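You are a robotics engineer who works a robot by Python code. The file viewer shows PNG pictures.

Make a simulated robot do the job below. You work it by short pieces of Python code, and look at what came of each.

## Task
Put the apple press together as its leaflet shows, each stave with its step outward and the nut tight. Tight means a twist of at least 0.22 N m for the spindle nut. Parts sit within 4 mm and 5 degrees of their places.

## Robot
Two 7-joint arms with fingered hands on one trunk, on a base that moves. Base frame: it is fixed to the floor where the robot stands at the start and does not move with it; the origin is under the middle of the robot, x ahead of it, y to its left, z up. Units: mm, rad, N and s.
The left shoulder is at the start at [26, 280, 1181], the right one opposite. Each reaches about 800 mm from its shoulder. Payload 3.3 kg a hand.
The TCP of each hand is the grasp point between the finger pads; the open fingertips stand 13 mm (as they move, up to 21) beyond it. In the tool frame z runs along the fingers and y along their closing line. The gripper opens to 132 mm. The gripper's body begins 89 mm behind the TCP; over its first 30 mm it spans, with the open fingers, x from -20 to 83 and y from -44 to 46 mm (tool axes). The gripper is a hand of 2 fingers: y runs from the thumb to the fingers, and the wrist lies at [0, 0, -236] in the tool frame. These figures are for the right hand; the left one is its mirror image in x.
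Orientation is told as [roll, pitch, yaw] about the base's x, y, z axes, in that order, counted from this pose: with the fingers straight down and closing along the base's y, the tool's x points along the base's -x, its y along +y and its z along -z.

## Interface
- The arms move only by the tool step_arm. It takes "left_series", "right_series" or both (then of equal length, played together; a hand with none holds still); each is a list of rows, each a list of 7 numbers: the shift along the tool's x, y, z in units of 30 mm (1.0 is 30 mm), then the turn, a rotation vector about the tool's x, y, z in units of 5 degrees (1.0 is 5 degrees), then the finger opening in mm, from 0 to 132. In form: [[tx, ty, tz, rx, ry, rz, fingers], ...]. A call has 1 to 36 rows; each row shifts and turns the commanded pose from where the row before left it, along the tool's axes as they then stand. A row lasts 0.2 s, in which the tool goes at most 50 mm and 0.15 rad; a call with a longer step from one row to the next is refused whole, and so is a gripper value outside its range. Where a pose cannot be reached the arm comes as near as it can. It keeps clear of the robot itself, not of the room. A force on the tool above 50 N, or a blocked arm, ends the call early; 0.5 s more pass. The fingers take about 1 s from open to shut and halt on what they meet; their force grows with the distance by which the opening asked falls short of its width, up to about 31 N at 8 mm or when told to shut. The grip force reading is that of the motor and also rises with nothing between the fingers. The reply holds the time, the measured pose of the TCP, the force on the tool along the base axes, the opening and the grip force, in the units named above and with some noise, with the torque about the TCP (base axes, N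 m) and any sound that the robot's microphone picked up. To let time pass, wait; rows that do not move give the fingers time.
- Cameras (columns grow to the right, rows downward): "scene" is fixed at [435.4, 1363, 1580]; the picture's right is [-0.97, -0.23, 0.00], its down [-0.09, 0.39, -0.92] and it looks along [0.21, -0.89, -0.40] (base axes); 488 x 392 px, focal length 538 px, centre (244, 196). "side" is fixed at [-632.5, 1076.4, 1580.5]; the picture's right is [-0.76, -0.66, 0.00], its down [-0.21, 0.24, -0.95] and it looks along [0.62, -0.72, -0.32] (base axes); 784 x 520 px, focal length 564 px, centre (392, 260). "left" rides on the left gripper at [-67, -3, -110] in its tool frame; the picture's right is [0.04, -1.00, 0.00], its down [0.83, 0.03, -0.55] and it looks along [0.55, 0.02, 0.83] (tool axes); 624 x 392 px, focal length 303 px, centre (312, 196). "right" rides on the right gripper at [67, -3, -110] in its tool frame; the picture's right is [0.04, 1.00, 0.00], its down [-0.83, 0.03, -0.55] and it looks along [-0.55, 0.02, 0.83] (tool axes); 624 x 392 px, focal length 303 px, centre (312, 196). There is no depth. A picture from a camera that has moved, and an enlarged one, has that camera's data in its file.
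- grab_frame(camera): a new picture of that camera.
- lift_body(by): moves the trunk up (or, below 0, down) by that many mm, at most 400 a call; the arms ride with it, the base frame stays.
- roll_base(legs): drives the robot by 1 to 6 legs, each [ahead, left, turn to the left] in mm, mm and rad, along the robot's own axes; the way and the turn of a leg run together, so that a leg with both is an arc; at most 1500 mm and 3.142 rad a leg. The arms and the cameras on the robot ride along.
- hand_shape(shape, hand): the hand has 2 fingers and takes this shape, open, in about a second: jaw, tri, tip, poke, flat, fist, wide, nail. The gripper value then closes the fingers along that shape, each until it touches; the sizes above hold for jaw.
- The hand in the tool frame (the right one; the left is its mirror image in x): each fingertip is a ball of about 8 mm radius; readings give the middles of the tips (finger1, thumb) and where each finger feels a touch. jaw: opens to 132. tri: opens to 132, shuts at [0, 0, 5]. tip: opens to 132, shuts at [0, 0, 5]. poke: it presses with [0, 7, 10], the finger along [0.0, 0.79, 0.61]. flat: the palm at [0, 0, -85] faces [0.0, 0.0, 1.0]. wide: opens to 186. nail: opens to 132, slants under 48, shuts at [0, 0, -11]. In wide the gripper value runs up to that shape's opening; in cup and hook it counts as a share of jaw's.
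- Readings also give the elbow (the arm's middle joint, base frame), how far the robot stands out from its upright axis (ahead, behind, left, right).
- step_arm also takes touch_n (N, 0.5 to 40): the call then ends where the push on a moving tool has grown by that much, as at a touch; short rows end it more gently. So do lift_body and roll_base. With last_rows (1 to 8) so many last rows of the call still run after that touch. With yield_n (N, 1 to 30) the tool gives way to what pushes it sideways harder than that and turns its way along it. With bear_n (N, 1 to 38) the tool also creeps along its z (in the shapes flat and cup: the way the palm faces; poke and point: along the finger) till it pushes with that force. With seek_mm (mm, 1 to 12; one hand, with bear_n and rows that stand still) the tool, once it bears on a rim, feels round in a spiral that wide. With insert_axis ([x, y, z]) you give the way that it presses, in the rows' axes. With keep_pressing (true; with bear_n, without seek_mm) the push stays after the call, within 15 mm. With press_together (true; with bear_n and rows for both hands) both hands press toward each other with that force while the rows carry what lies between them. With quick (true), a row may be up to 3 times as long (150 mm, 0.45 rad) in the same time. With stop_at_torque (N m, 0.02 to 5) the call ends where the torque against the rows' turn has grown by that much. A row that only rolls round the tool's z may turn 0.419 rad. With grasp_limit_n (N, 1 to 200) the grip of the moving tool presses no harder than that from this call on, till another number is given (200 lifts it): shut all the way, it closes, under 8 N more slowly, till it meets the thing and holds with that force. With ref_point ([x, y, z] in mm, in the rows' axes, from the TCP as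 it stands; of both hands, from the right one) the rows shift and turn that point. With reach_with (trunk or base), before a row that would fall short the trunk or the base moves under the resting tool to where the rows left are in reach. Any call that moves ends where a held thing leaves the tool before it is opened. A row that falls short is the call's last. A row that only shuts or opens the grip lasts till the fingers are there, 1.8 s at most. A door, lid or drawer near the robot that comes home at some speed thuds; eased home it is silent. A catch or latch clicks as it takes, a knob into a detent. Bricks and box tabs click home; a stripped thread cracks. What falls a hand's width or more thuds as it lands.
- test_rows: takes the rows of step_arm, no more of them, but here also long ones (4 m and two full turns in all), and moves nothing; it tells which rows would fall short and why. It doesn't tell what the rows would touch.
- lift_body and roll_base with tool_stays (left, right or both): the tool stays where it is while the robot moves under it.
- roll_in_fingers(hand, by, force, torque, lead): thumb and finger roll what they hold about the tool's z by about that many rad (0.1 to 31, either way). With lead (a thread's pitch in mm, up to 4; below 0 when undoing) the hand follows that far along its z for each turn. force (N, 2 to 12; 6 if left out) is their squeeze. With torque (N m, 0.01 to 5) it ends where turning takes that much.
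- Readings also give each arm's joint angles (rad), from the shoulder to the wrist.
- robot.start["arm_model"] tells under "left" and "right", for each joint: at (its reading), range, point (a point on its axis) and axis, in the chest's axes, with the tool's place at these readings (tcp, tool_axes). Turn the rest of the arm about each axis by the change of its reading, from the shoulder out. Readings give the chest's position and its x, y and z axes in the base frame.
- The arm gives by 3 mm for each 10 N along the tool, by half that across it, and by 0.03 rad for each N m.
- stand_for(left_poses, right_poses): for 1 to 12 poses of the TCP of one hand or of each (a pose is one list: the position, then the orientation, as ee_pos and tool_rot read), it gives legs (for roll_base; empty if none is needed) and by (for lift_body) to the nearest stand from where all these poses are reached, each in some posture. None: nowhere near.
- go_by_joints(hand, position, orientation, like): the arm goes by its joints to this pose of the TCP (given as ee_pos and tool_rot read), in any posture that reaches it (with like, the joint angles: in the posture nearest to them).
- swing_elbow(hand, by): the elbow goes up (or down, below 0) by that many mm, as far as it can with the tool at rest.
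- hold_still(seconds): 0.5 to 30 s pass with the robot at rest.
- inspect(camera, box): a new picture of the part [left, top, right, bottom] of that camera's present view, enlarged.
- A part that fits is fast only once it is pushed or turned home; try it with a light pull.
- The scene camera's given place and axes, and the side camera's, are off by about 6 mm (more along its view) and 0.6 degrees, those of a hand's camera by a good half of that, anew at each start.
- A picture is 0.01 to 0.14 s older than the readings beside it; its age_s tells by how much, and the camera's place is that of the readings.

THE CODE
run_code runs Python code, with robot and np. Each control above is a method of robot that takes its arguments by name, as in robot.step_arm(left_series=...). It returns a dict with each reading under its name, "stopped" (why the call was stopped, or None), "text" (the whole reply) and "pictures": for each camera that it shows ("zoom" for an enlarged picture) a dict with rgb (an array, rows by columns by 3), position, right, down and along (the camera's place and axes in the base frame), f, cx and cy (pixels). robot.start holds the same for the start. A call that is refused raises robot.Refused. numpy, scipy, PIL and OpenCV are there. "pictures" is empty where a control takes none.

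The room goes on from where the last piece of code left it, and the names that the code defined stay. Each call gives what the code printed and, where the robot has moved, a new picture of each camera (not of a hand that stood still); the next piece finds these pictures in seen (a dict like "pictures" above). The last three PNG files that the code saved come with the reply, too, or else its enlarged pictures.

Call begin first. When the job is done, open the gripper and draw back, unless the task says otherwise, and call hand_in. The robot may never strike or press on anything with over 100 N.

Request:
begin()

```text
The code runs in /workdir/runs/start0.
time_s: 0.0
left_ee_pos: [366.3, 183.0, 1195.2]
left_tool_rot: [-0.001, 0.003, 0.0]
left_contact_force: [0.5, 0.1, 0.8]
left_moment: [0.01, 0.0, -0.01]
left_width: 132.3
left_gripper_force: 0.0
left_shape: jaw
left_fingertips: [[1.0, 73.4, 4.9], [0.4, -74.9, 4.5]]
left_joint angles: [2.747, 0.058, -2.306, 1.356, -1.454, 1.22, -2.239]
left_elbow: [164.3, 274.3, 1436.7]
right_ee_pos: [395.4, -105.7, 1190.0]
right_tool_rot: [-0.001, 0.002, 0.0]
right_contact_force: [0.0, 0.7, 0.1]
right_moment: [0.02, -0.01, -0.01]
right_width: 132.1
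right_gripper_force: 0.1
right_shape: jaw
right_fingertips: [[0.1, 74.1, 4.4], [0.3, -74.0, 4.9]]
right_joint angles: [2.667, -0.278, -2.515, 1.026, -1.349, 1.478, 0.895]
right_elbow: [180.5, -188.0, 1411.3]
trunk travel left (down, up): [-462.0, 298.0]
robot x, y, heading: [-2.6, -2.3, 0.001]
stands out: [458.0, 280.0, 348.0, 344.0]
chest position: [11.7, 0.3, 1180.6]
chest axes: [[0.9995, 0.0, -0.0328], [0.0, 1.0, -0.0005], [0.0328, 0.0005, 0.9995]]
at 0 s; pictures: scene, right, left, side
```

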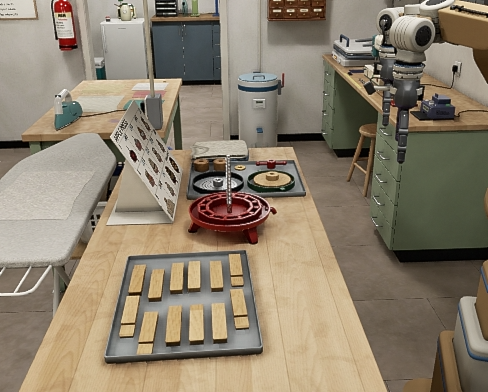

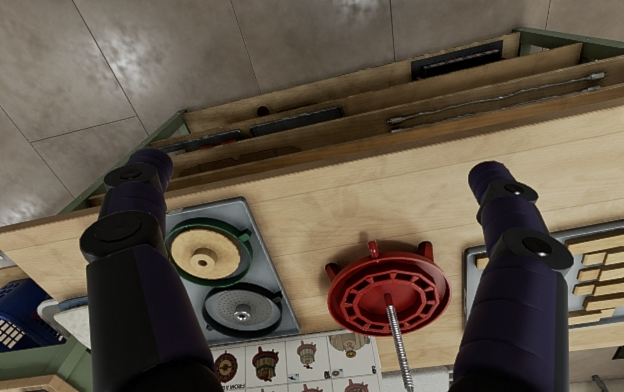

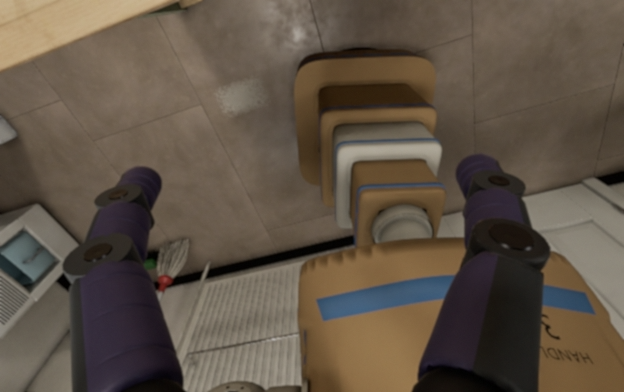

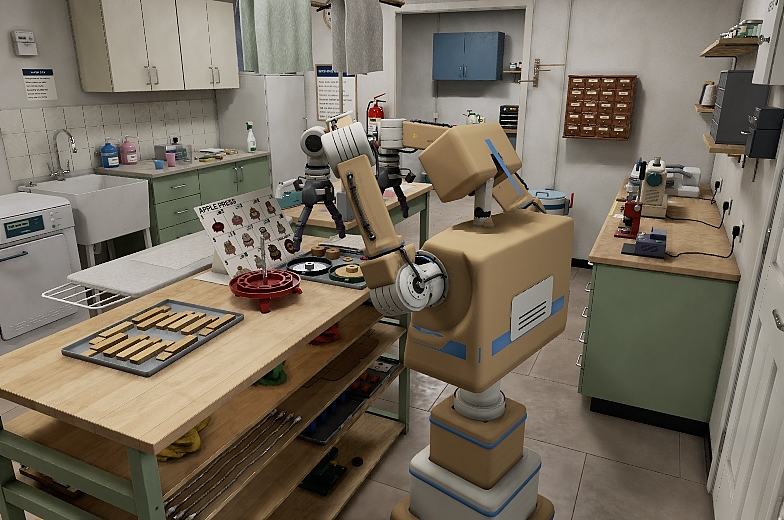

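```python
import numpy as np
from PIL import Image
print(robot.start.keys())
print(robot.start['arm_model'])
r=robot.inspect(camera='side', box=[185,180,315,290])
print(r['text'])
Image.fromarray(r['pictures']['zoom']['rgb']).save('a.png')
r=robot.inspect(camera='scene', box=[170,130,320,250])
Image.fromarray(r['pictures']['zoom']['rgb']).save('b.png')
r=robot.inspect(camera='scene', box=[95,240,275,375])
Image.fromarray(r['pictures']['zoom']['rgb']).save('c.png')
print({k:v for k,v in r['pictures']['zoom'].items() if k!='rgb'}, r['pictures']['zoom']['rgb'].shape)
```

```text
dict_keys(['stopped', 'text', 'time_s', 'left_ee_pos', 'left_tool_rot', 'left_contact_force', 'left_moment', 'left_width', 'left_gripper_force', 'left_shape', 'left_fingertips', 'left_joint angles', 'left_elbow', 'right_ee_pos', 'right_tool_rot', 'right_contact_force', 'right_moment', 'right_width', 'right_gripper_force', 'right_shape', 'right_fingertips', 'right_joint angles', 'right_elbow', 'trunk travel left (down, up)', 'robot x, y, heading', 'stands out', 'chest position', 'chest axes', 'pictures', 'arm_model'])
{'left': {'at': [2.74662, 0.0569, -2.30558, 1.3563, -1.45403, 1.21911, -2.23926], 'range': [[-1.15192, 2.96706], [-0.40143, 2.56563], [-2.56563, 2.56563], [0.03491, 2.51327], [-1.46608, 1.46608], [-2.00713, 2.00713], [-3.00197, 3.00197]], 'point': [[16.0, 213.6, 1.0], [16.0, 279.6, 1.0], [49.3, 284.6, 81.6], [145.0, 275.1, 263.6], [290.7, 140.2, 287.3], [343.7, 181.4, 264.8], [345.7, 181.4, 209.8]], 'axis': [[0.0, -1.0, -0.0005], [-0.9243, -0.0002, 0.3817], [-0.3811, -0.0564, -0.9228], [0.6713, 0.6695, -0.3181], [-0.237, -0.2128, -0.9479], [-0.6194, 0.7848, -0.0213], [-0.0353, -0.0007, 0.9994]], 'slides': [False, False, False, False, False, False, False], 'tcp': [352.1, 181.5, 28.6], 'tool_axes':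 [[-0.9994, 0.0, -0.0353], [0.0, 1.0, 0.0007], [0.0353, 0.0007, -0.9994]]}, 'right': {'at': [2.66651, -0.27821, -2.51484, 1.02625, -1.34914, 1.47742, 0.8957], 'range': [[-1.15192, 2.96706], [-0.40143, 2.56563], [-2.56563, 2.56563], [0.03491, 2.51327], [-1.46608, 1.46608], [-2.00713, 2.00713], [-3.00197, 3.00197]], 'point': [[16.0, -214.7, 0.8], [16.0, -280.8, 0.7], [54.2, -256.9, 75.6], [161.6, -185.0, 235.7], [317.3, -62.9, 265.2], [372.5, -107.0, 260.6], [374.4, -107.0, 205.6]], 'axis': [[0.0, -1.0, -0.0005], [0.8908, 0.0002, -0.4545], [0.437, 0.2742, 0.8567], [-0.6235, 0.7788, 0.0688], [0.038, -0.0578, 0.9976], [0.6247, 0.7806, 0.0214], [0.0349, -0.0004, -0.9994]], 'slides': [False, False, False, False, False, False, False], 'tcp': [380.8, -107.1, 24.4], 'tool_axes': [[-0.9994, 0.0001, -0.0349], [0.0001, 1.0, -0.0004], [0.0349, -0.0004, -0.9994]]}}
4.73 times; it has an f, cx and cy of its own
{'position': array([ 435.4, 1363. , 1580. ]), 'right': array([-0.9738, -0.2274,  0.    ]), 'down': array([-0.0907,  0.3885, -0.917 ]), 'along': array([ 0.2085, -0.893 , -0.3989]), 'f': 1459.9, 'cx': 404.0, 'cy': -106.3, 'age_s': 0.049} (392, 488, 3)
at 0 s; pictures: a.png, b.png, c.png
```

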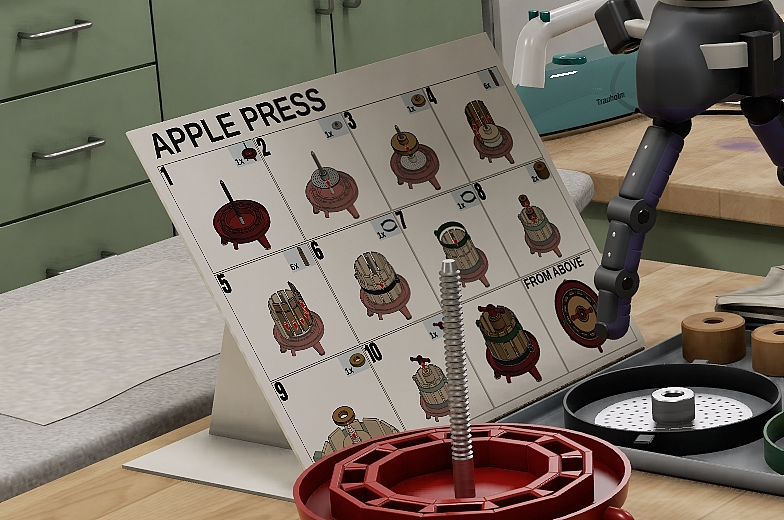

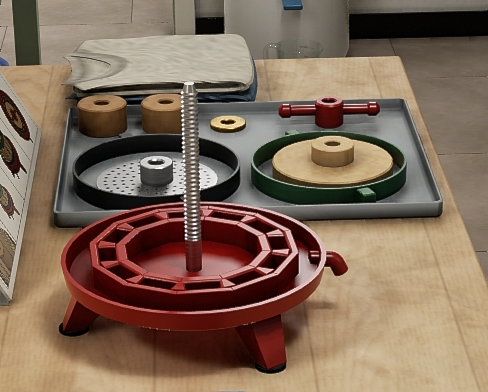

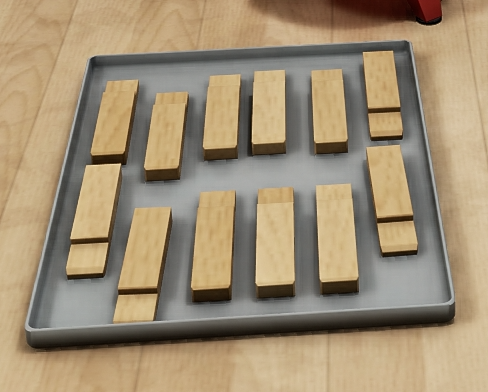

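```python
def zoom(cam, box, name, up=1):
    r=robot.inspect(camera=cam, box=box)
    p=r['pictures']['zoom']
    im=Image.fromarray(p['rgb'])
    if up!=1: im=im.resize((int(im.width*up),int(im.height*up)),Image.LANCZOS)
    im.save(name)
    return p
zoom('side',[205,200,265,240],'a.png',1.5)
zoom('side',[245,190,305,240],'b.png',1.5)
zoom('side',[220,225,300,280],'c.png',1.5)
```

```text
at 0 s; pictures: a.png, b.png, c.png
```

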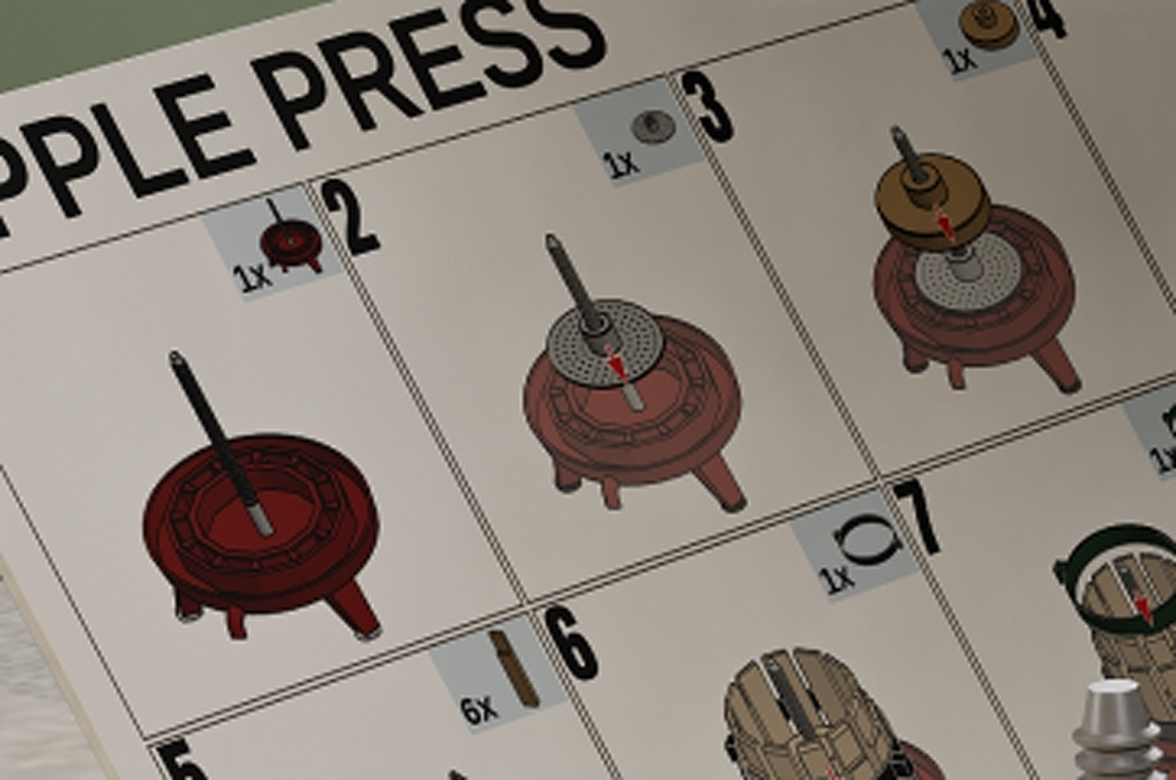

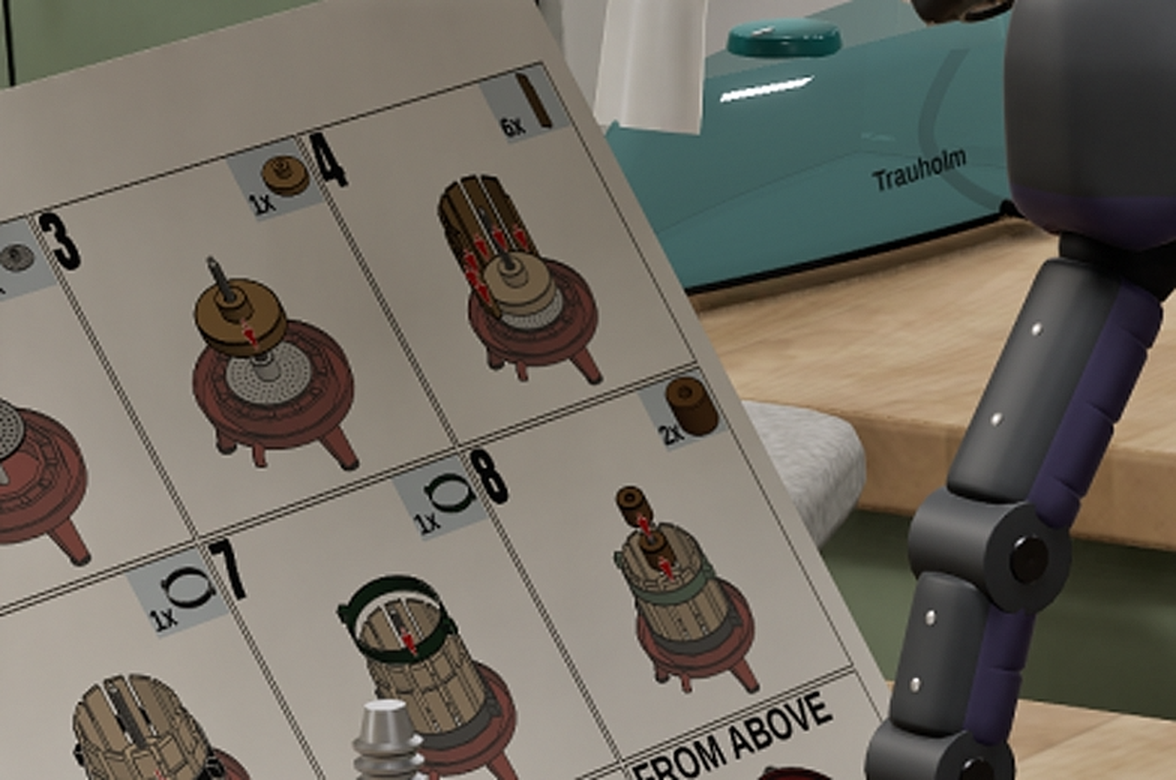

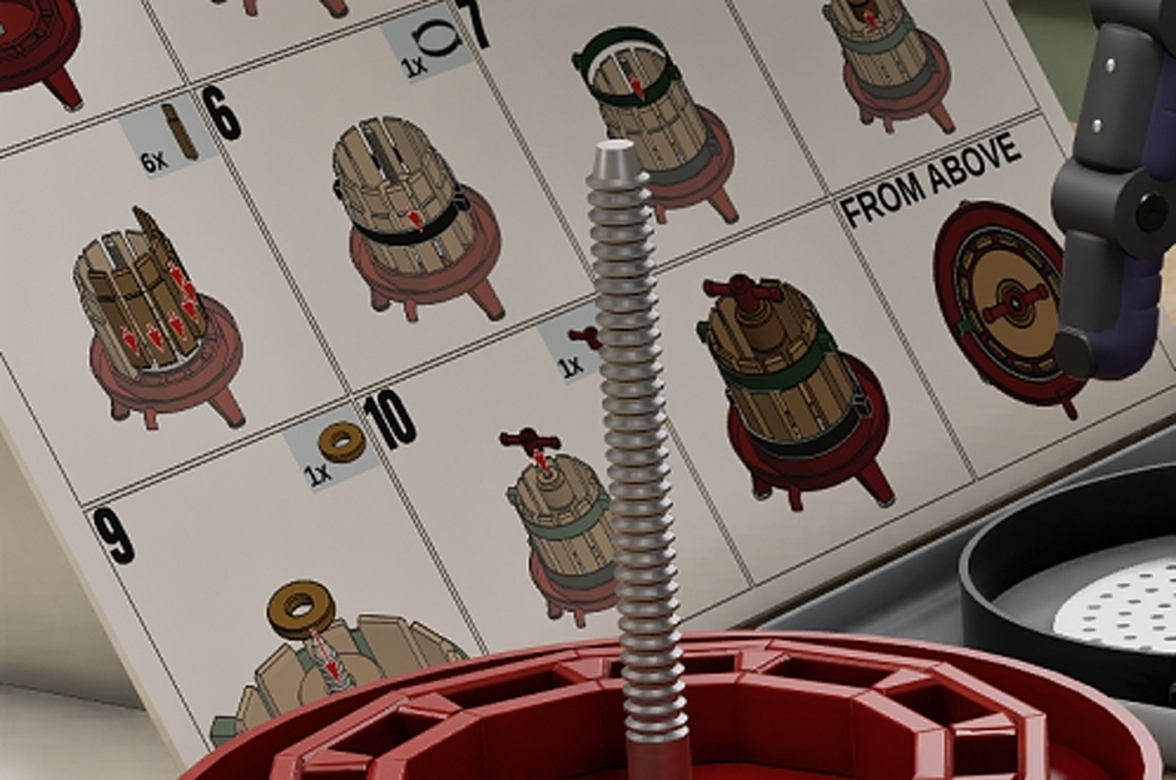

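```python
from scipy.spatial.transform import Rotation as Rot
import cv2, time
np.set_printoptions(precision=2, suppress=True, linewidth=160)
R0=np.diag([-1.,1,-1])
def rpy2R(r): return Rot.from_euler('xyz',r).as_matrix()@R0
def R2rpy(R): return Rot.from_matrix(R@R0).as_euler('xyz')
def ray(p,u,v):
    d=np.array(p['along'])+np.array(p['right'])*(u-p['cx'])/p['f']+np.array(p['down'])*(v-p['cy'])/p['f']
    return np.array(p['position'],float), d/np.linalg.norm(d)
def proj(p,X):
    d=np.atleast_2d(X)-np.array(p['position'])
    z=d@np.array(p['along'])
    return np.squeeze(np.stack([p['cx']+p['f']*(d@np.array(p['right']))/z, p['cy']+p['f']*(d@np.array(p['down']))/z],-1))
def onz(p,u,v,z):
    o,d=ray(p,u,v); return o+d*(z-o[2])/d[2]
def tri(*obs):
    A=np.zeros((3,3));b=np.zeros(3);L=[]
    for p,u,v in obs:
        o,d=ray(p,u,v);M=np.eye(3)-np.outer(d,d);A+=M;b+=M@o;L.append((o,M))
    X=np.linalg.solve(A,b)
    return X,[round(float(np.linalg.norm(M@(X-o))),1) for o,M in L]
S=robot.start['pictures']
sc,sd,rc=S['scene'],S['side'],S['right']
print('spindle top',tri((sc,228,155.5),(sd,262,237)))
print('spindle foot',tri((sc,229.5,213),(rc,387,297)))
print('tray corner',tri((sc,105,359),(sd,148,373)),tri((sc,105,359),(sd,62,349)))
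print('tray corner',tri((sc,262,349),(sd,148,373)))
print('tray corner',tri((sc,246,251),(sd,243,315),(rc,465,250)))
print('tray corner',tri((sc,129,256),(sd,168,299)))
print('table corner',tri((sc,293,147),(rc,0,230)))
print('wood hub',tri((sc,272,173),(rc,203,262),(sd,352,265)))
print('sieve hub',tri((sc,218,179),(rc,243,316),(sd,309,263)))
for z in (800,850,900):
    print(z,onz(sc,293,147,z),onz(sc,385,391,z),onz(sd,155,440,z))
```

```text
spindle top (array([ 782.71,   60.73, 1101.52]), [8.6, 8.6])
spindle foot (array([784.58,  47.55, 937.13]), [0.8, 0.8])
tray corner (array([1034.01,  369.31,  647.75]), [4.2, 4.2]) (array([868.5 , 645.04, 902.74]), [0.3, 0.3])
tray corner (array([588.81, 554.96, 902.02]), [2.9, 2.9])
tray corner (array([708.41, 191.59, 895.67]), [8.5, 10.8, 7.2])
tray corner (array([978.67, 292.63, 906.62]), [3.4, 3.4])
table corner (array([ 698.1 , -636.98,  904.84]), [12.5, 12.5])
wood hub (array([ 723.06, -277.86,  930.99]), [7.9, 5.5, 7.5])
sieve hub (array([ 896.26, -227.05,  913.31]), [8.3, 5.2, 8.3])
800 [ 752.25 -983.59  800.  ] [350.76 496.67 800.  ] [469.44 614.59 800.  ]
850 [ 731.94 -833.17  850.  ] [356.18 552.21 850.  ] [398.85 644.17 850.  ]
900 [ 711.63 -682.75  900.  ] [361.61 607.74 900.  ] [328.26 673.75 900.  ]
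at 0 s; pictures: none, as the robot has not moved
```

```python
lc=S['left']
for z in (0,100,200,300):
    print(z,onz(lc,297,62,z),onz(lc,436,60,z),onz(lc,365,54,z),onz(lc,297,180,z))
zoom('left',[270,30,470,230],'a.png',1.5)
zoom('side',[100,330,560,520],'b.png',1.5)
zoom('right',[150,0,624,230],'c.png',1.5)
for tgt in ([783,52,1000],[783,52,1150],[900,500,905],[896,-227,915]):
    print(tgt, robot.stand_for(right_poses=[tgt+[0,0,0.26]])['text'])
```

```text
0 [210.75 249.01   0.  ] [ 195.96 -305.09    0.  ] [229.26 -21.09   0.  ] [-336.36  286.03    0.  ]
100 [227.96 243.68 100.  ] [ 214.3  -267.99  100.  ] [245.05  -5.74 100.  ] [-277.27  277.86  100.  ]
200 [245.16 238.35 200.  ] [ 232.63 -230.89  200.  ] [260.83   9.61 200.  ] [-218.17  269.7   200.  ]
300 [262.36 233.02 300.  ] [ 250.96 -193.79  300.  ] [276.62  24.96 300.  ] [-159.08  261.53  300.  ]
[783, 52, 1000] legs: [[225.0, 75.0, 0.0], [0.0, 0.0, 0.524]]
by: 0.0
[783, 52, 1150] legs: [[225.0, 150.0, 0.0], [0.0, 0.0, 0.524]]
by: 100.0
[900, 500, 905] legs: [[525.0, 1050.0, 0.0]]
by: 0.0
[896, -227, 915] legs: [[225.0, 0.0, 0.0], [0.0, 0.0, 1.047]]
by: 0.0
at 0 s; pictures: scene, side, a.png, b.png, c.png
```

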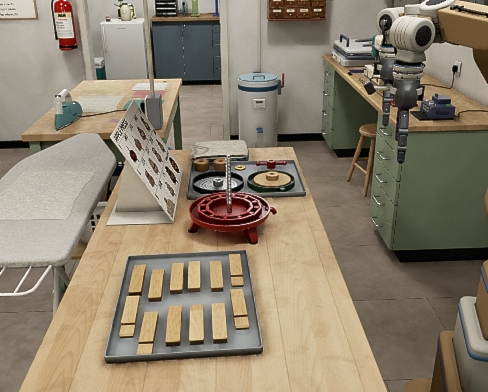

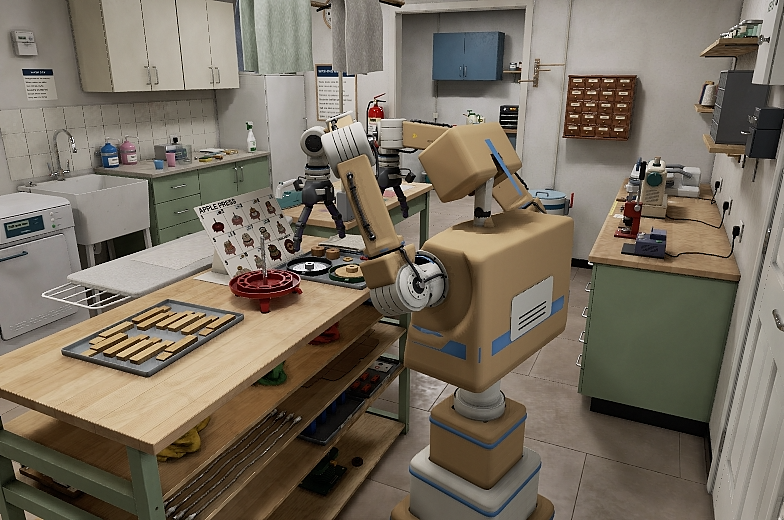

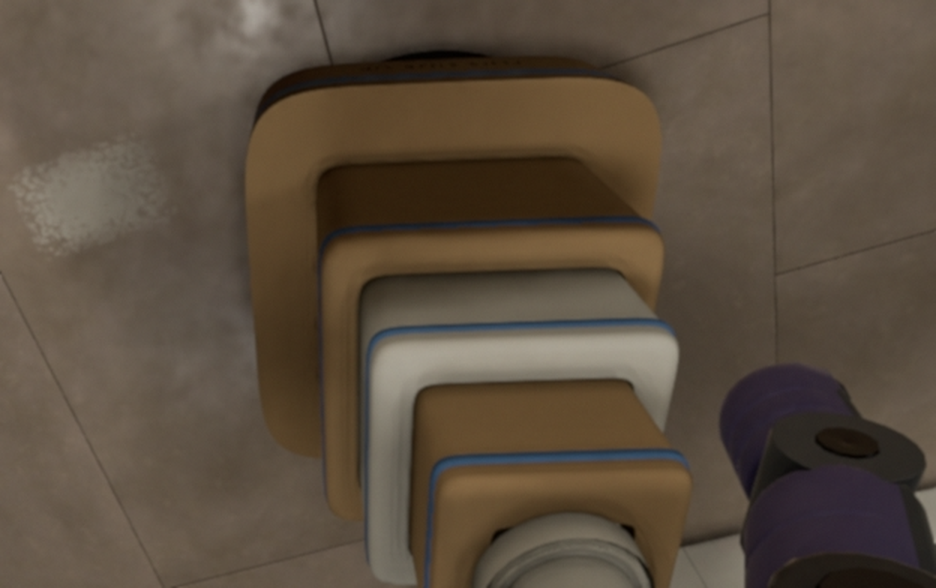

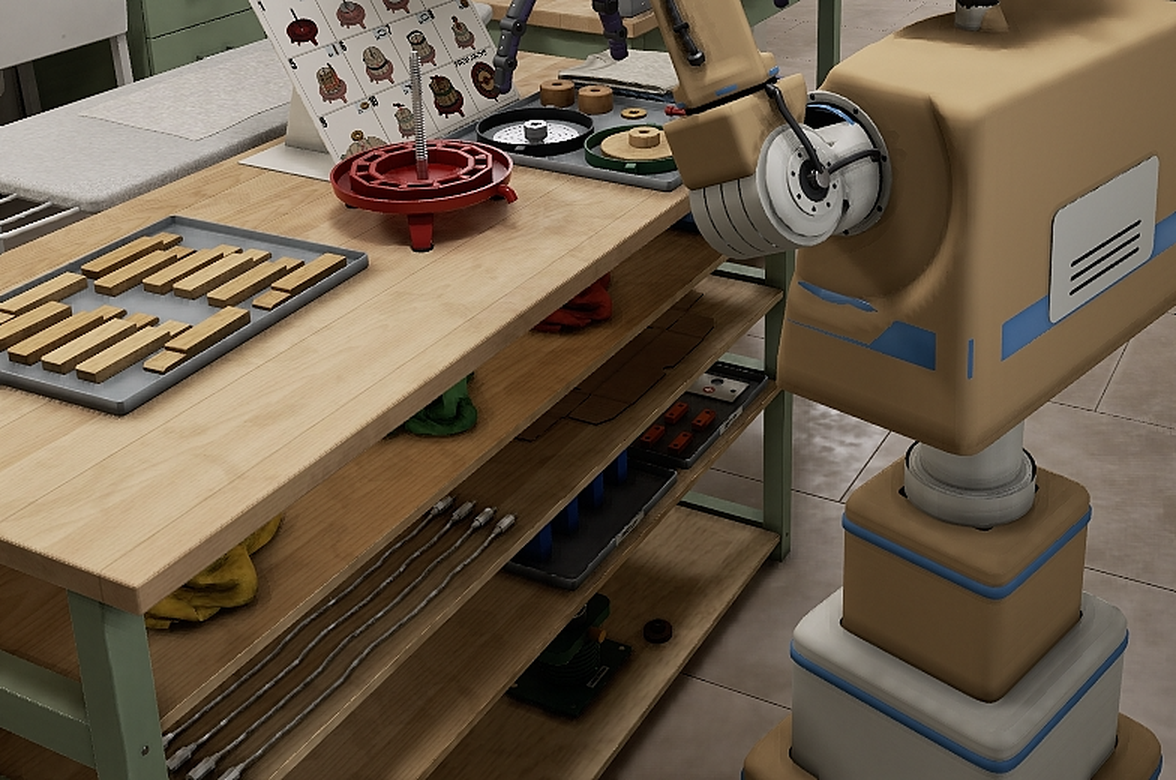

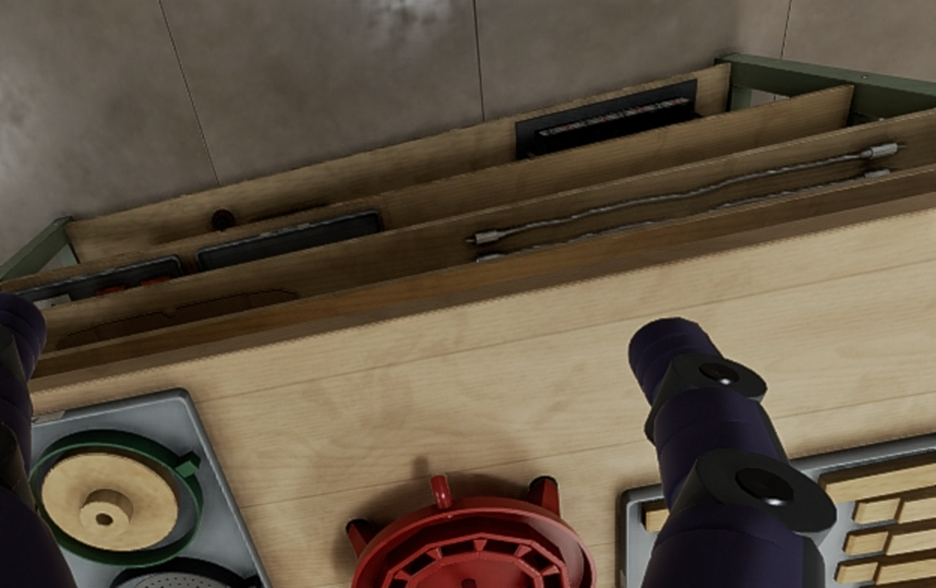

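```python
def uv(P,a=0.265):
    P=np.atleast_2d(P); return np.squeeze(np.c_[P[:,0]*np.cos(a)+P[:,1]*np.sin(a), -P[:,0]*np.sin(a)+P[:,1]*np.cos(a),P[:,2]])
def xy(u,v,z=0,a=0.265): return np.array([u*np.cos(a)-v*np.sin(a),u*np.sin(a)+v*np.cos(a),z])
# table edge, lower shelf edge in right cam
k=474/936
for (a,b) in ((72,222),(728,64)):
    for z in (50,100,150,200): print(z,uv(onz(rc,150+a*k,b*k,z)))
print('edge',uv(onz(rc,150+100*k,378*k,895)),uv(onz(rc,150+900*k,214*k,895)))
k2=460/1176
print(tri((rc,150+72*k,222*k),(sd,100+780*k2,330+538*k2)), uv(tri((rc,150+72*k,222*k),(sd,100+780*k2,330+538*k2))[0]))
AM=robot.start['arm_model']
def fk(h,q):
    m=AM[h]; R=np.eye(3); t=np.zeros(3); pts=[]
    for i in range(7):
        a=np.array(m['axis'][i]);a=a/np.linalg.norm(a);p=np.array(m['point'][i])
        pts.append(R@p+t)
        Ri=Rot.from_rotvec(a*(q[i]-m['at'][i])).as_matrix()
        t=t+R@(p-Ri@p); R=R@Ri
    return R@np.array(m['tcp'])+t, R@np.array(m['tool_axes']).T, np.array(pts)
st=robot.start
for h in ('left','right'):
    p,R,pts=fk(h,st[h+'_joint angles']); C=np.array(st['chest axes']).T
    print(C@p+st['chest position'], st[h+'_ee_pos'], R2rpy(C@R))
    print(fk(h,np.zeros(7)))
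```

```text
50 [ 570.59 -795.65   50.  ]
100 [ 559.37 -771.46  100.  ]
150 [ 548.14 -747.26  150.  ]
200 [ 536.92 -723.06  200.  ]
50 [565.59 515.2   50.  ]
100 [554.56 486.93 100.  ]
150 [543.54 458.67 150.  ]
200 [532.51 430.41 200.  ]
edge [ 503.24 -421.3   895.  ] [500.36 164.27 895.  ]
(array([ 1225.72, -1185.81, -1327.63]), [8.2, 8.2]) [  872.36 -1465.44 -1327.63]
[ 364.53  181.95 1197.81] [366.3, 183.0, 1195.2] [-0. -0.  0.]
(array([  18.59,  280.21, -795.28]), array([[-0.,  1.,  0.],
       [ 1.,  0.,  0.],
       [ 0.,  0., -1.]]), array([[  16.  ,  213.6 ,    1.  ],
       [  15.99,  279.6 ,    1.06],
       [  16.26,  279.72,  -86.29],
       [  45.27,  279.84, -290.08],
       [  17.63,  279.99, -488.13],
       [  17.86,  280.04, -558.93],
       [  18.02,  280.13, -613.97]]))
[ 393.09 -106.75 1192.82] [395.4, -105.7, 1190.0] [-0. -0.  0.]
(array([  18.64, -280.64, -795.57]), array([[-0.,  1.,  0.],
       [ 1.,  0.,  0.],
       [ 0.,  0., -1.]]), array([[  16.  , -214.7 ,    0.8 ],
       [  15.97, -280.8 ,    0.83],
       [  16.27, -280.83,  -86.58],
       [  45.28, -280.77, -290.28],
       [  17.66, -280.72, -488.42],
       [  17.83, -280.64, -559.22],
       [  18.05, -280.63, -614.26]]))
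at 0 s; pictures: none, as the robot has not moved
```

```python
ST=dict(robot.start)
LOG=[]
def upd(r):
    for k,v in r.items():
        if k!='pictures': ST[k]=v
    if r.get('stopped'): print('STOPPED:',r['stopped'])
    for line in r['text'].split('\n'):
        l=line.lower()
        if any(w in l for w in ('sound','heard','thud','click','crack','short','microphone')): print('  !!',line)
    LOG.append(r['text'])
    return r
def pose(h): return np.array(ST[h+'_ee_pos'],float), rpy2R(ST[h+'_tool_rot'])
def rows_between(p0,R0_,p1,R1,g,step=40,astep=0.12,n=None):
    rv=Rot.from_matrix(R0_.T@R1).as_rotvec()
    if n is None: n=max(1,int(np.ceil(max(np.linalg.norm(p1-p0)/step,np.linalg.norm(rv)/astep))))
    rows=[];R=R0_.copy();dR=Rot.from_rotvec(rv/n).as_matrix()
    for i in range(n):
        rows.append(list(R.T@(p1-p0)/n/30)+list(np.degrees(rv/n)/5)+[g]); R=R@dR
    return [[float(x) for x in r] for r in rows]
G={'left':132,'right':132}
def status(h):
    print(h,'pos',np.array(ST[h+'_ee_pos']),'rot',ST[h+'_tool_rot'],'F',ST[h+'_contact_force'],'M',ST[h+'_moment'],'w',ST[h+'_width'],'gf',ST[h+'_gripper_force'],'q',np.array(ST[h+'_joint angles']))
rows=[[0,0,0,0,0,-180/9/5,132]]*9
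r=upd(robot.step_arm(left_series=rows)); status('left')
r=upd(robot.lift_body(by=100)); print(r['text'])
t=xy(190,25)
r=upd(robot.roll_base(legs=[[0,0,0.265]]))
r=upd(robot.roll_base(legs=[[190,25,0]])); print(r['text'])
```

```text
left pos [ 365.6  183.2 1196. ] rot [0.002, -0.002, 3.141] F [-0.2, -0.5, 0.7] M [-0.01, -0.03, 0.0] w 132.3 gf 0.1 q [ 2.78  0.06 -2.35  1.41 -1.33  1.25  0.99]
time_s: 4.8
left_ee_pos: [365.3, 181.6, 1294.5]
left_tool_rot: [0.002, -0.003, 3.14]
left_contact_force: [-0.3, -0.6, -0.6]
left_moment: [0.02, 0.01, 0.0]
left_width: 132.3
left_gripper_force: 0.0
left_shape: jaw
left_fingertips: [[1.0, 73.4, 4.9], [0.4, -74.9, 4.5]]
left_joint angles: [2.721, 0.044, -2.325, 1.337, -1.452, 1.232, 0.885]
left_elbow: [163.1, 273.0, 1540.6]
right_ee_pos: [396.7, -106.2, 1289.9]
right_tool_rot: [-0.001, 0.003, 0.0]
right_contact_force: [0.1, 0.0, 0.7]
right_moment: [0.0, -0.01, -0.02]
right_width: 132.1
right_gripper_force: 0.0
right_shape: jaw
right_fingertips: [[0.1, 74.1, 4.4], [0.3, -74.0, 4.9]]
right_joint angles: [2.67, -0.236, -2.506, 1.101, -1.138, 1.45, 1.101]
right_elbow: [171.3, -196.9, 1517.3]
trunk travel left (down, up): [-562.0, 198.0]
robot x, y, heading: [-2.6, -2.3, 0.001]
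stands out: [444.0, 280.0, 347.0, 342.0]
chest position: [6.6, 1.1, 1280.6]
chest axes: [[0.9999, 0.0, -0.0124], [0.0, 1.0, -0.0005], [0.0124, 0.0005, 0.9999]]
time_s: 8.7
left_ee_pos: [484.0, 348.4, 1295.3]
left_tool_rot: [0.003, -0.003, -2.871]
left_contact_force: [-0.8, 0.3, 0.2]
left_moment: [-0.01, 0.03, 0.01]
left_width: 132.3
left_gripper_force: 0.1
left_shape: jaw
left_fingertips: [[1.0, 73.4, 4.9], [0.4, -74.9, 4.5]]
left_joint angles: [2.723, 0.04, -2.328, 1.335, -1.452, 1.236, 0.883]
left_elbow: [262.3, 380.8, 1540.5]
right_ee_pos: [590.8, 79.7, 1289.5]
right_tool_rot: [-0.001, 0.004, 0.269]
right_contact_force: [-0.5, 0.5, -0.1]
right_moment: [-0.04, 0.0, -0.03]
right_width: 132.1
right_gripper_force: 0.0
right_shape: jaw
right_fingertips: [[0.1, 74.1, 4.4], [0.3, -74.0, 4.9]]
right_joint angles: [2.67, -0.237, -2.51, 1.1, -1.136, 1.454, 1.1]
right_elbow: [397.2, -63.9, 1517.9]
trunk travel left (down, up): [-562.0, 199.0]
robot x, y, heading: [180.3, 73.8, 0.265]
stands out: [444.0, 297.0, 347.0, 342.0]
chest position: [186.1, 78.0, 1280.4]
chest axes: [[0.9638, 0.2663, -0.0126], [-0.2664, 0.9639, -0.0005], [0.012, 0.0038, 0.9999]]
at 9 s; pictures: scene, right, left, side
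```

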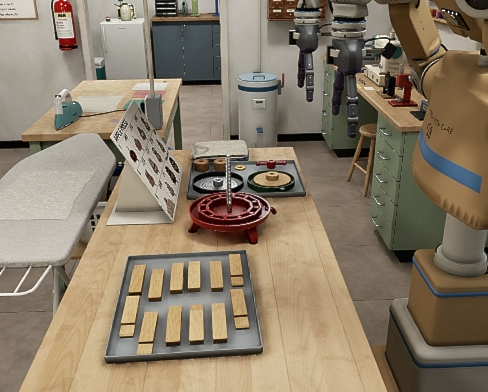

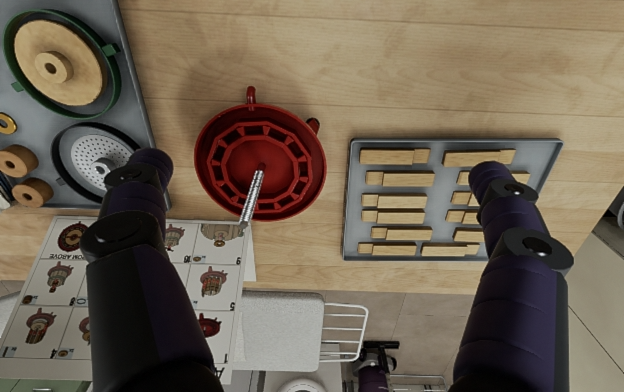

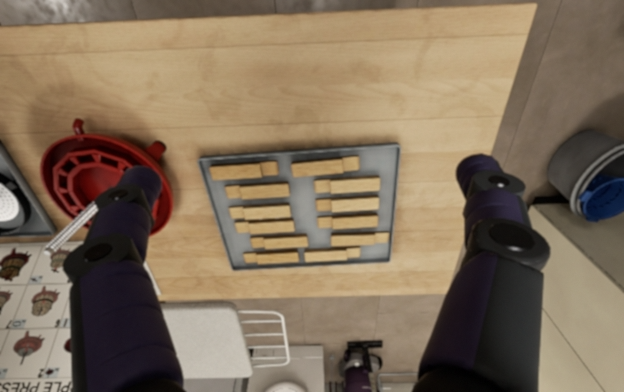

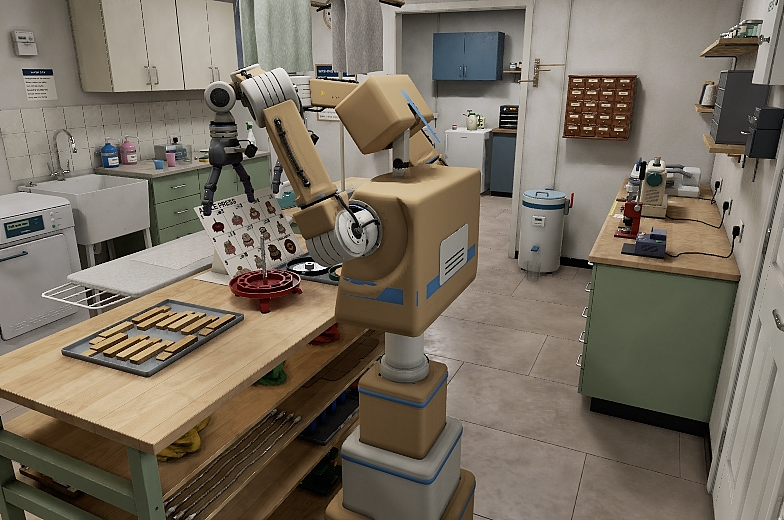

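```python
V1=dict(seen)
pz1=zoom('right',[180,80,340,230],'a.png',2)
pz2=zoom('right',[335,125,575,270],'b.png',2)
pz3=zoom('left',[190,135,410,275],'c.png',2)
for p in (pz1,pz2,pz3): print({k:v for k,v in p.items() if k!='rgb'},p['rgb'].shape)
```

```text
{'position': array([ 527.4,   57.2, 1400. ]), 'right': array([-0.31,  0.95, -0.  ]), 'down': array([0.8 , 0.26, 0.55]), 'along': array([ 0.52,  0.17, -0.84]), 'f': 792.2, 'cx': 447.9, 'cy': 303.1, 'age_s': 0.045} (392, 624, 3)
{'position': array([ 527.4,   57.2, 1400. ]), 'right': array([-0.31,  0.95, -0.  ]), 'down': array([0.8 , 0.26, 0.55]), 'along': array([ 0.52,  0.17, -0.84]), 'f': 788.1, 'cx': -59.8, 'cy': 192.1, 'age_s': 0.045} (392, 624, 3)
{'position': array([ 421.6,  334.3, 1405.9]), 'right': array([-0.23,  0.97, -0.  ]), 'down': array([0.81, 0.19, 0.55]), 'along': array([ 0.54,  0.12, -0.84]), 'f': 848.7, 'cx': 345.6, 'cy': 170.8, 'age_s': 0.043} (392, 624, 3)
at 9 s; pictures: a.png, b.png, c.png
```

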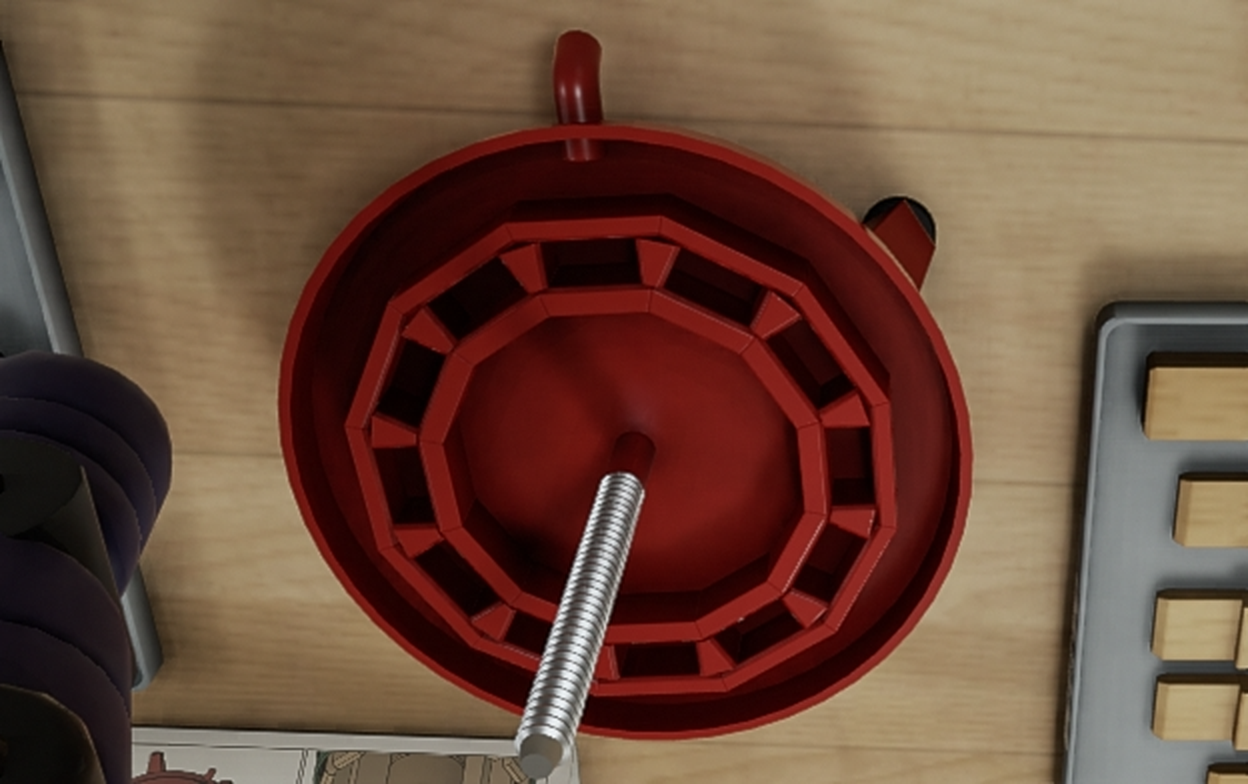

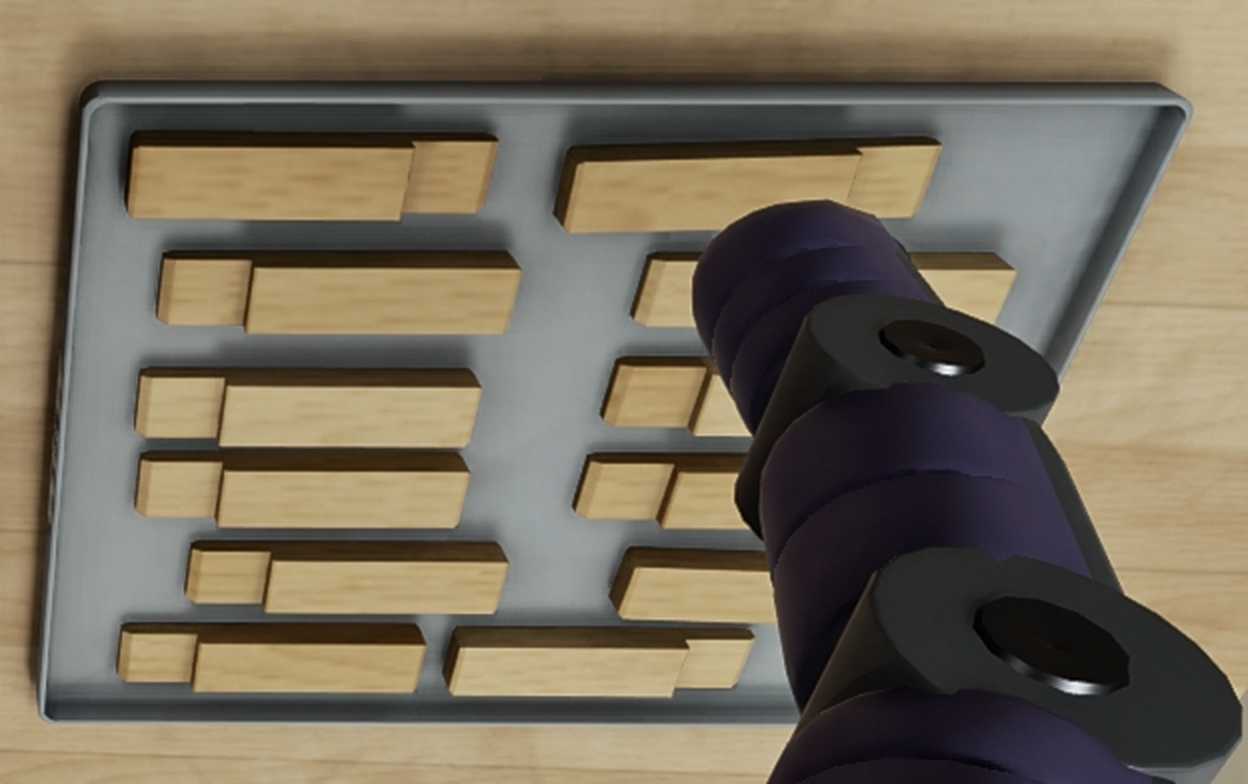

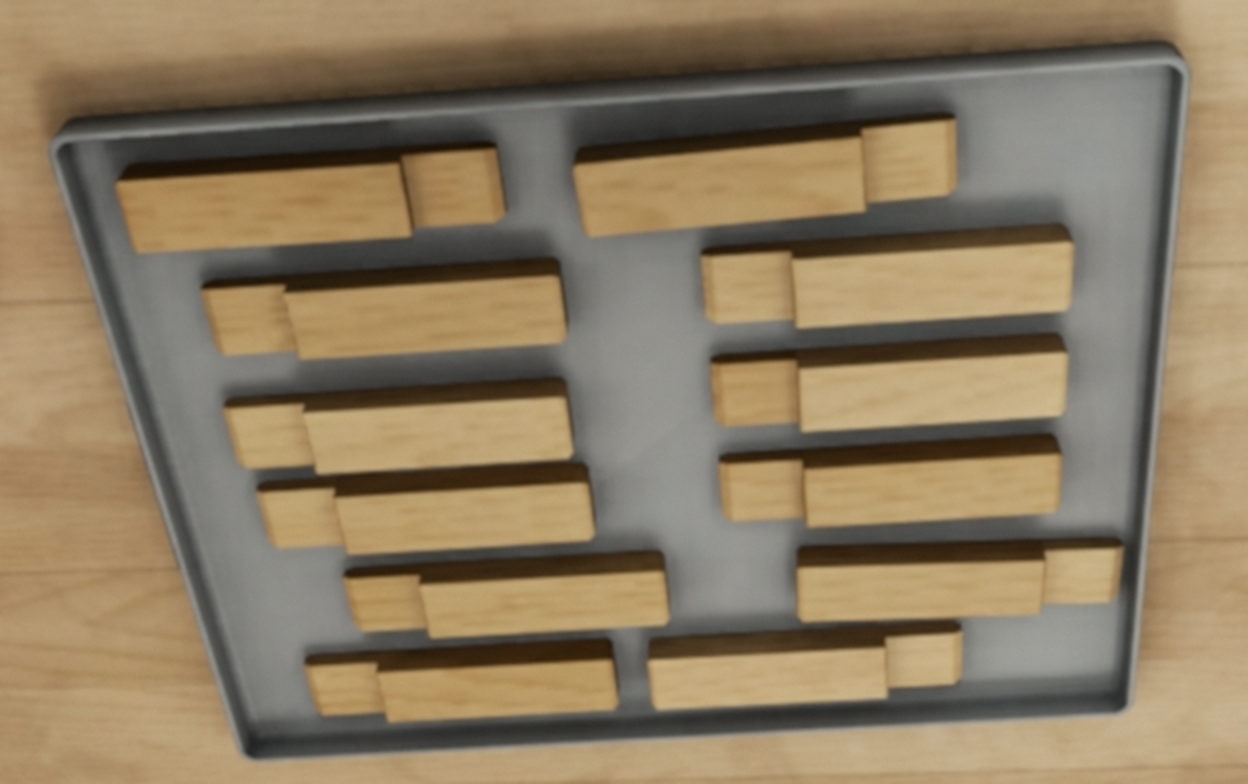

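```python
from scipy.optimize import least_squares
def chest():
    return np.array(ST['chest position'],float), np.array(ST['chest axes'],float).T
def chest_at(u,v,head,z,a=0.265):
    c,s=np.cos(head),np.sin(head)
    C=np.array([[c,-s,0],[s,c,0],[0,0,1.]])
    return xy(u,v,z)+C@np.array([6,0,0]), C
_A={h:(np.array([np.array(a)/np.linalg.norm(a) for a in AM[h]['axis']]),np.array(AM[h]['point']),np.array(AM[h]['at']),np.array(AM[h]['tcp']),np.array(AM[h]['tool_axes']).T,np.array(AM[h]['range'])) for h in AM}
def _rod(a,t):
    K=np.array([[0,-a[2],a[1]],[a[2],0,-a[0]],[-a[1],a[0],0]]); return np.eye(3)+np.sin(t)*K+(1-np.cos(t))*K@K
def fkj(h,q):
    ax,pt,at,tcp,ta,rg=_A[h]; R=np.eye(3); t=np.zeros(3); P=[];Ax=[]
    for i in range(7):
        P.append(R@pt[i]+t);Ax.append(R@ax[i])
        Ri=_rod(ax[i],q[i]-at[i]); t=t+R@(pt[i]-Ri@pt[i]); R=R@Ri
    p=R@tcp+t; P=np.array(P);Ax=np.array(Ax)
    J=np.vstack([np.cross(Ax,p-P).T,Ax.T*200])
    return p,R@ta,P,J
def ik1(h,pl,Rl,q0,iters=60,center=0.3):
    rg=_A[h][5]; q=np.array(q0,float); lo,hi=rg[:,0],rg[:,1]
    for it in range(iters):
        p,R,P,J=fkj(h,q)
        e=np.r_[pl-p,200*Rot.from_matrix(Rl@R.T).as_rotvec()]
        n=np.linalg.norm(e)
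        if n>80: e=e*80/n
        Ji=J.T@np.linalg.inv(J@J.T+30*np.eye(6))
        gr=1/(q-lo+0.05)**2-1/(hi-q+0.05)**2
        gr=np.clip(gr*0.05*center,-0.1,0.1)*(it<iters-12)
        q=np.clip(q+Ji@e+(np.eye(7)-Ji@J)@gr,lo,hi)
    p,R,P,J=fkj(h,q)
    err=np.linalg.norm(np.r_[pl-p,200*Rot.from_matrix(Rl@R.T).as_rotvec()])
    return q,err,float(np.min(np.minimum(q-lo,hi-q))),P
def ik(h,p,R,ch=None,seeds=8,q0=None):
    c,C=ch if ch is not None else chest()
    pl=C.T@(np.array(p)-c);Rl=C.T@R; rg=_A[h][5]; out=[]
    rs=np.random.RandomState(0)
    for s in range(seeds):
        qq=q0 if (s==0 and q0 is not None) else rg[:,0]+(rg[:,1]-rg[:,0])*(0.1+0.8*rs.rand(7))
        q,err,m,P=ik1(h,pl,Rl,qq)
        if err<2 and not any(np.abs(q-o[0]).max()<0.3 for o in out): out.append((q,m,C@P[3]+c))
    return sorted(out,key=lambda o:-o[1])
t0=time.time()
for o in ik('right',*pose('right'),seeds=12): print(o)
print(time.time()-t0)
def go(h,p,R=None,g=None,step=40,astep=0.12,n=None,tail=0,**kw):
    p0,Ra=pose(h)
    if R is None: R=Ra
    if g is not None: G[h]=g
    rows=rows_between(p0,Ra,np.array(p,float),R,G[h],step,astep,n)+[[0,0,0,0,0,0,float(G[h])]]*tail
    r=None
    for i in range(0,len(rows),36):
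        r=upd(robot.step_arm(**{h+'_series':rows[i:i+36]},**kw))
        if r['stopped']: break
    return r
def test(h,p,R):
    p0,Ra=pose(h)
    return robot.test_rows(**{h+'_series':rows_between(p0,Ra,np.array(p,float),R,G[h],n=12)})['text']
A0=0.265
def Rt(yaw=0,pitch=0,roll=0): return rpy2R([roll,pitch,yaw+A0])
print(uv(pose('right')[0]))
print(test('right',xy(680,-330,1200),Rt(0,-0.5)))
```

```text
(array([ 2.71, -0.19, -2.55,  1.2 , -0.77,  1.44,  1.42]), 0.01350224311485304, array([ 394.07,  -81.58, 1526.65]))
0.6466708183288574
[ 591.05  -77.82 1289.5 ]
every row is in reach
right fingertips at the last pose, as now bent (base frame): [[724.0, -70.0, 1197.0], [762.0, -213.0, 1197.0]]
at 9 s; pictures: scene, side
```

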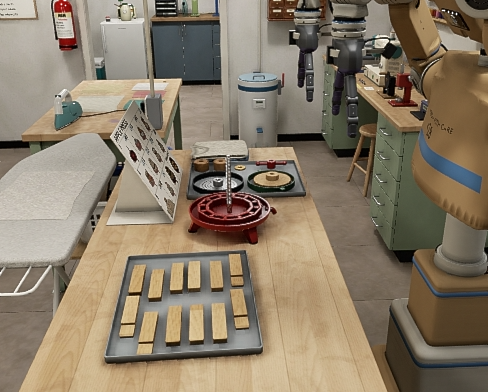

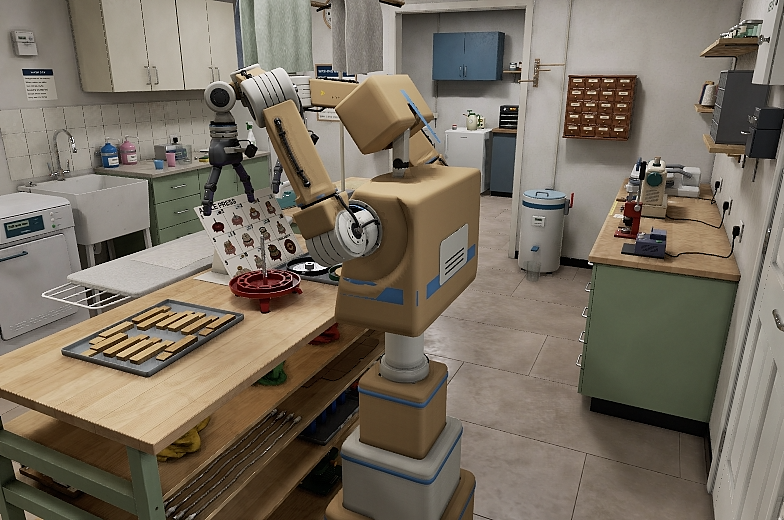

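```python
r=go('right',xy(680,-330,1200),Rt(0,-0.5)); status('right')
print(uv(pose('right')[0]), np.degrees(Rot.from_matrix(pose('right')[1].T@Rt(0,-0.5)).as_rotvec()))
```

```text
right pos [ 740.4 -142.8 1203.3] rot [0.002, -0.502, 0.264] F [-0.4, 0.6, 0.0] M [0.03, 0.0, 0.04] w 132.1 gf 0.0 q [ 2.56  0.78 -2.27  1.8  -1.16  0.25  0.96]
[ 677.15 -331.73 1203.3 ] [ 0.09  0.11 -0.05]
at 12 s; pictures: scene, right, side
```

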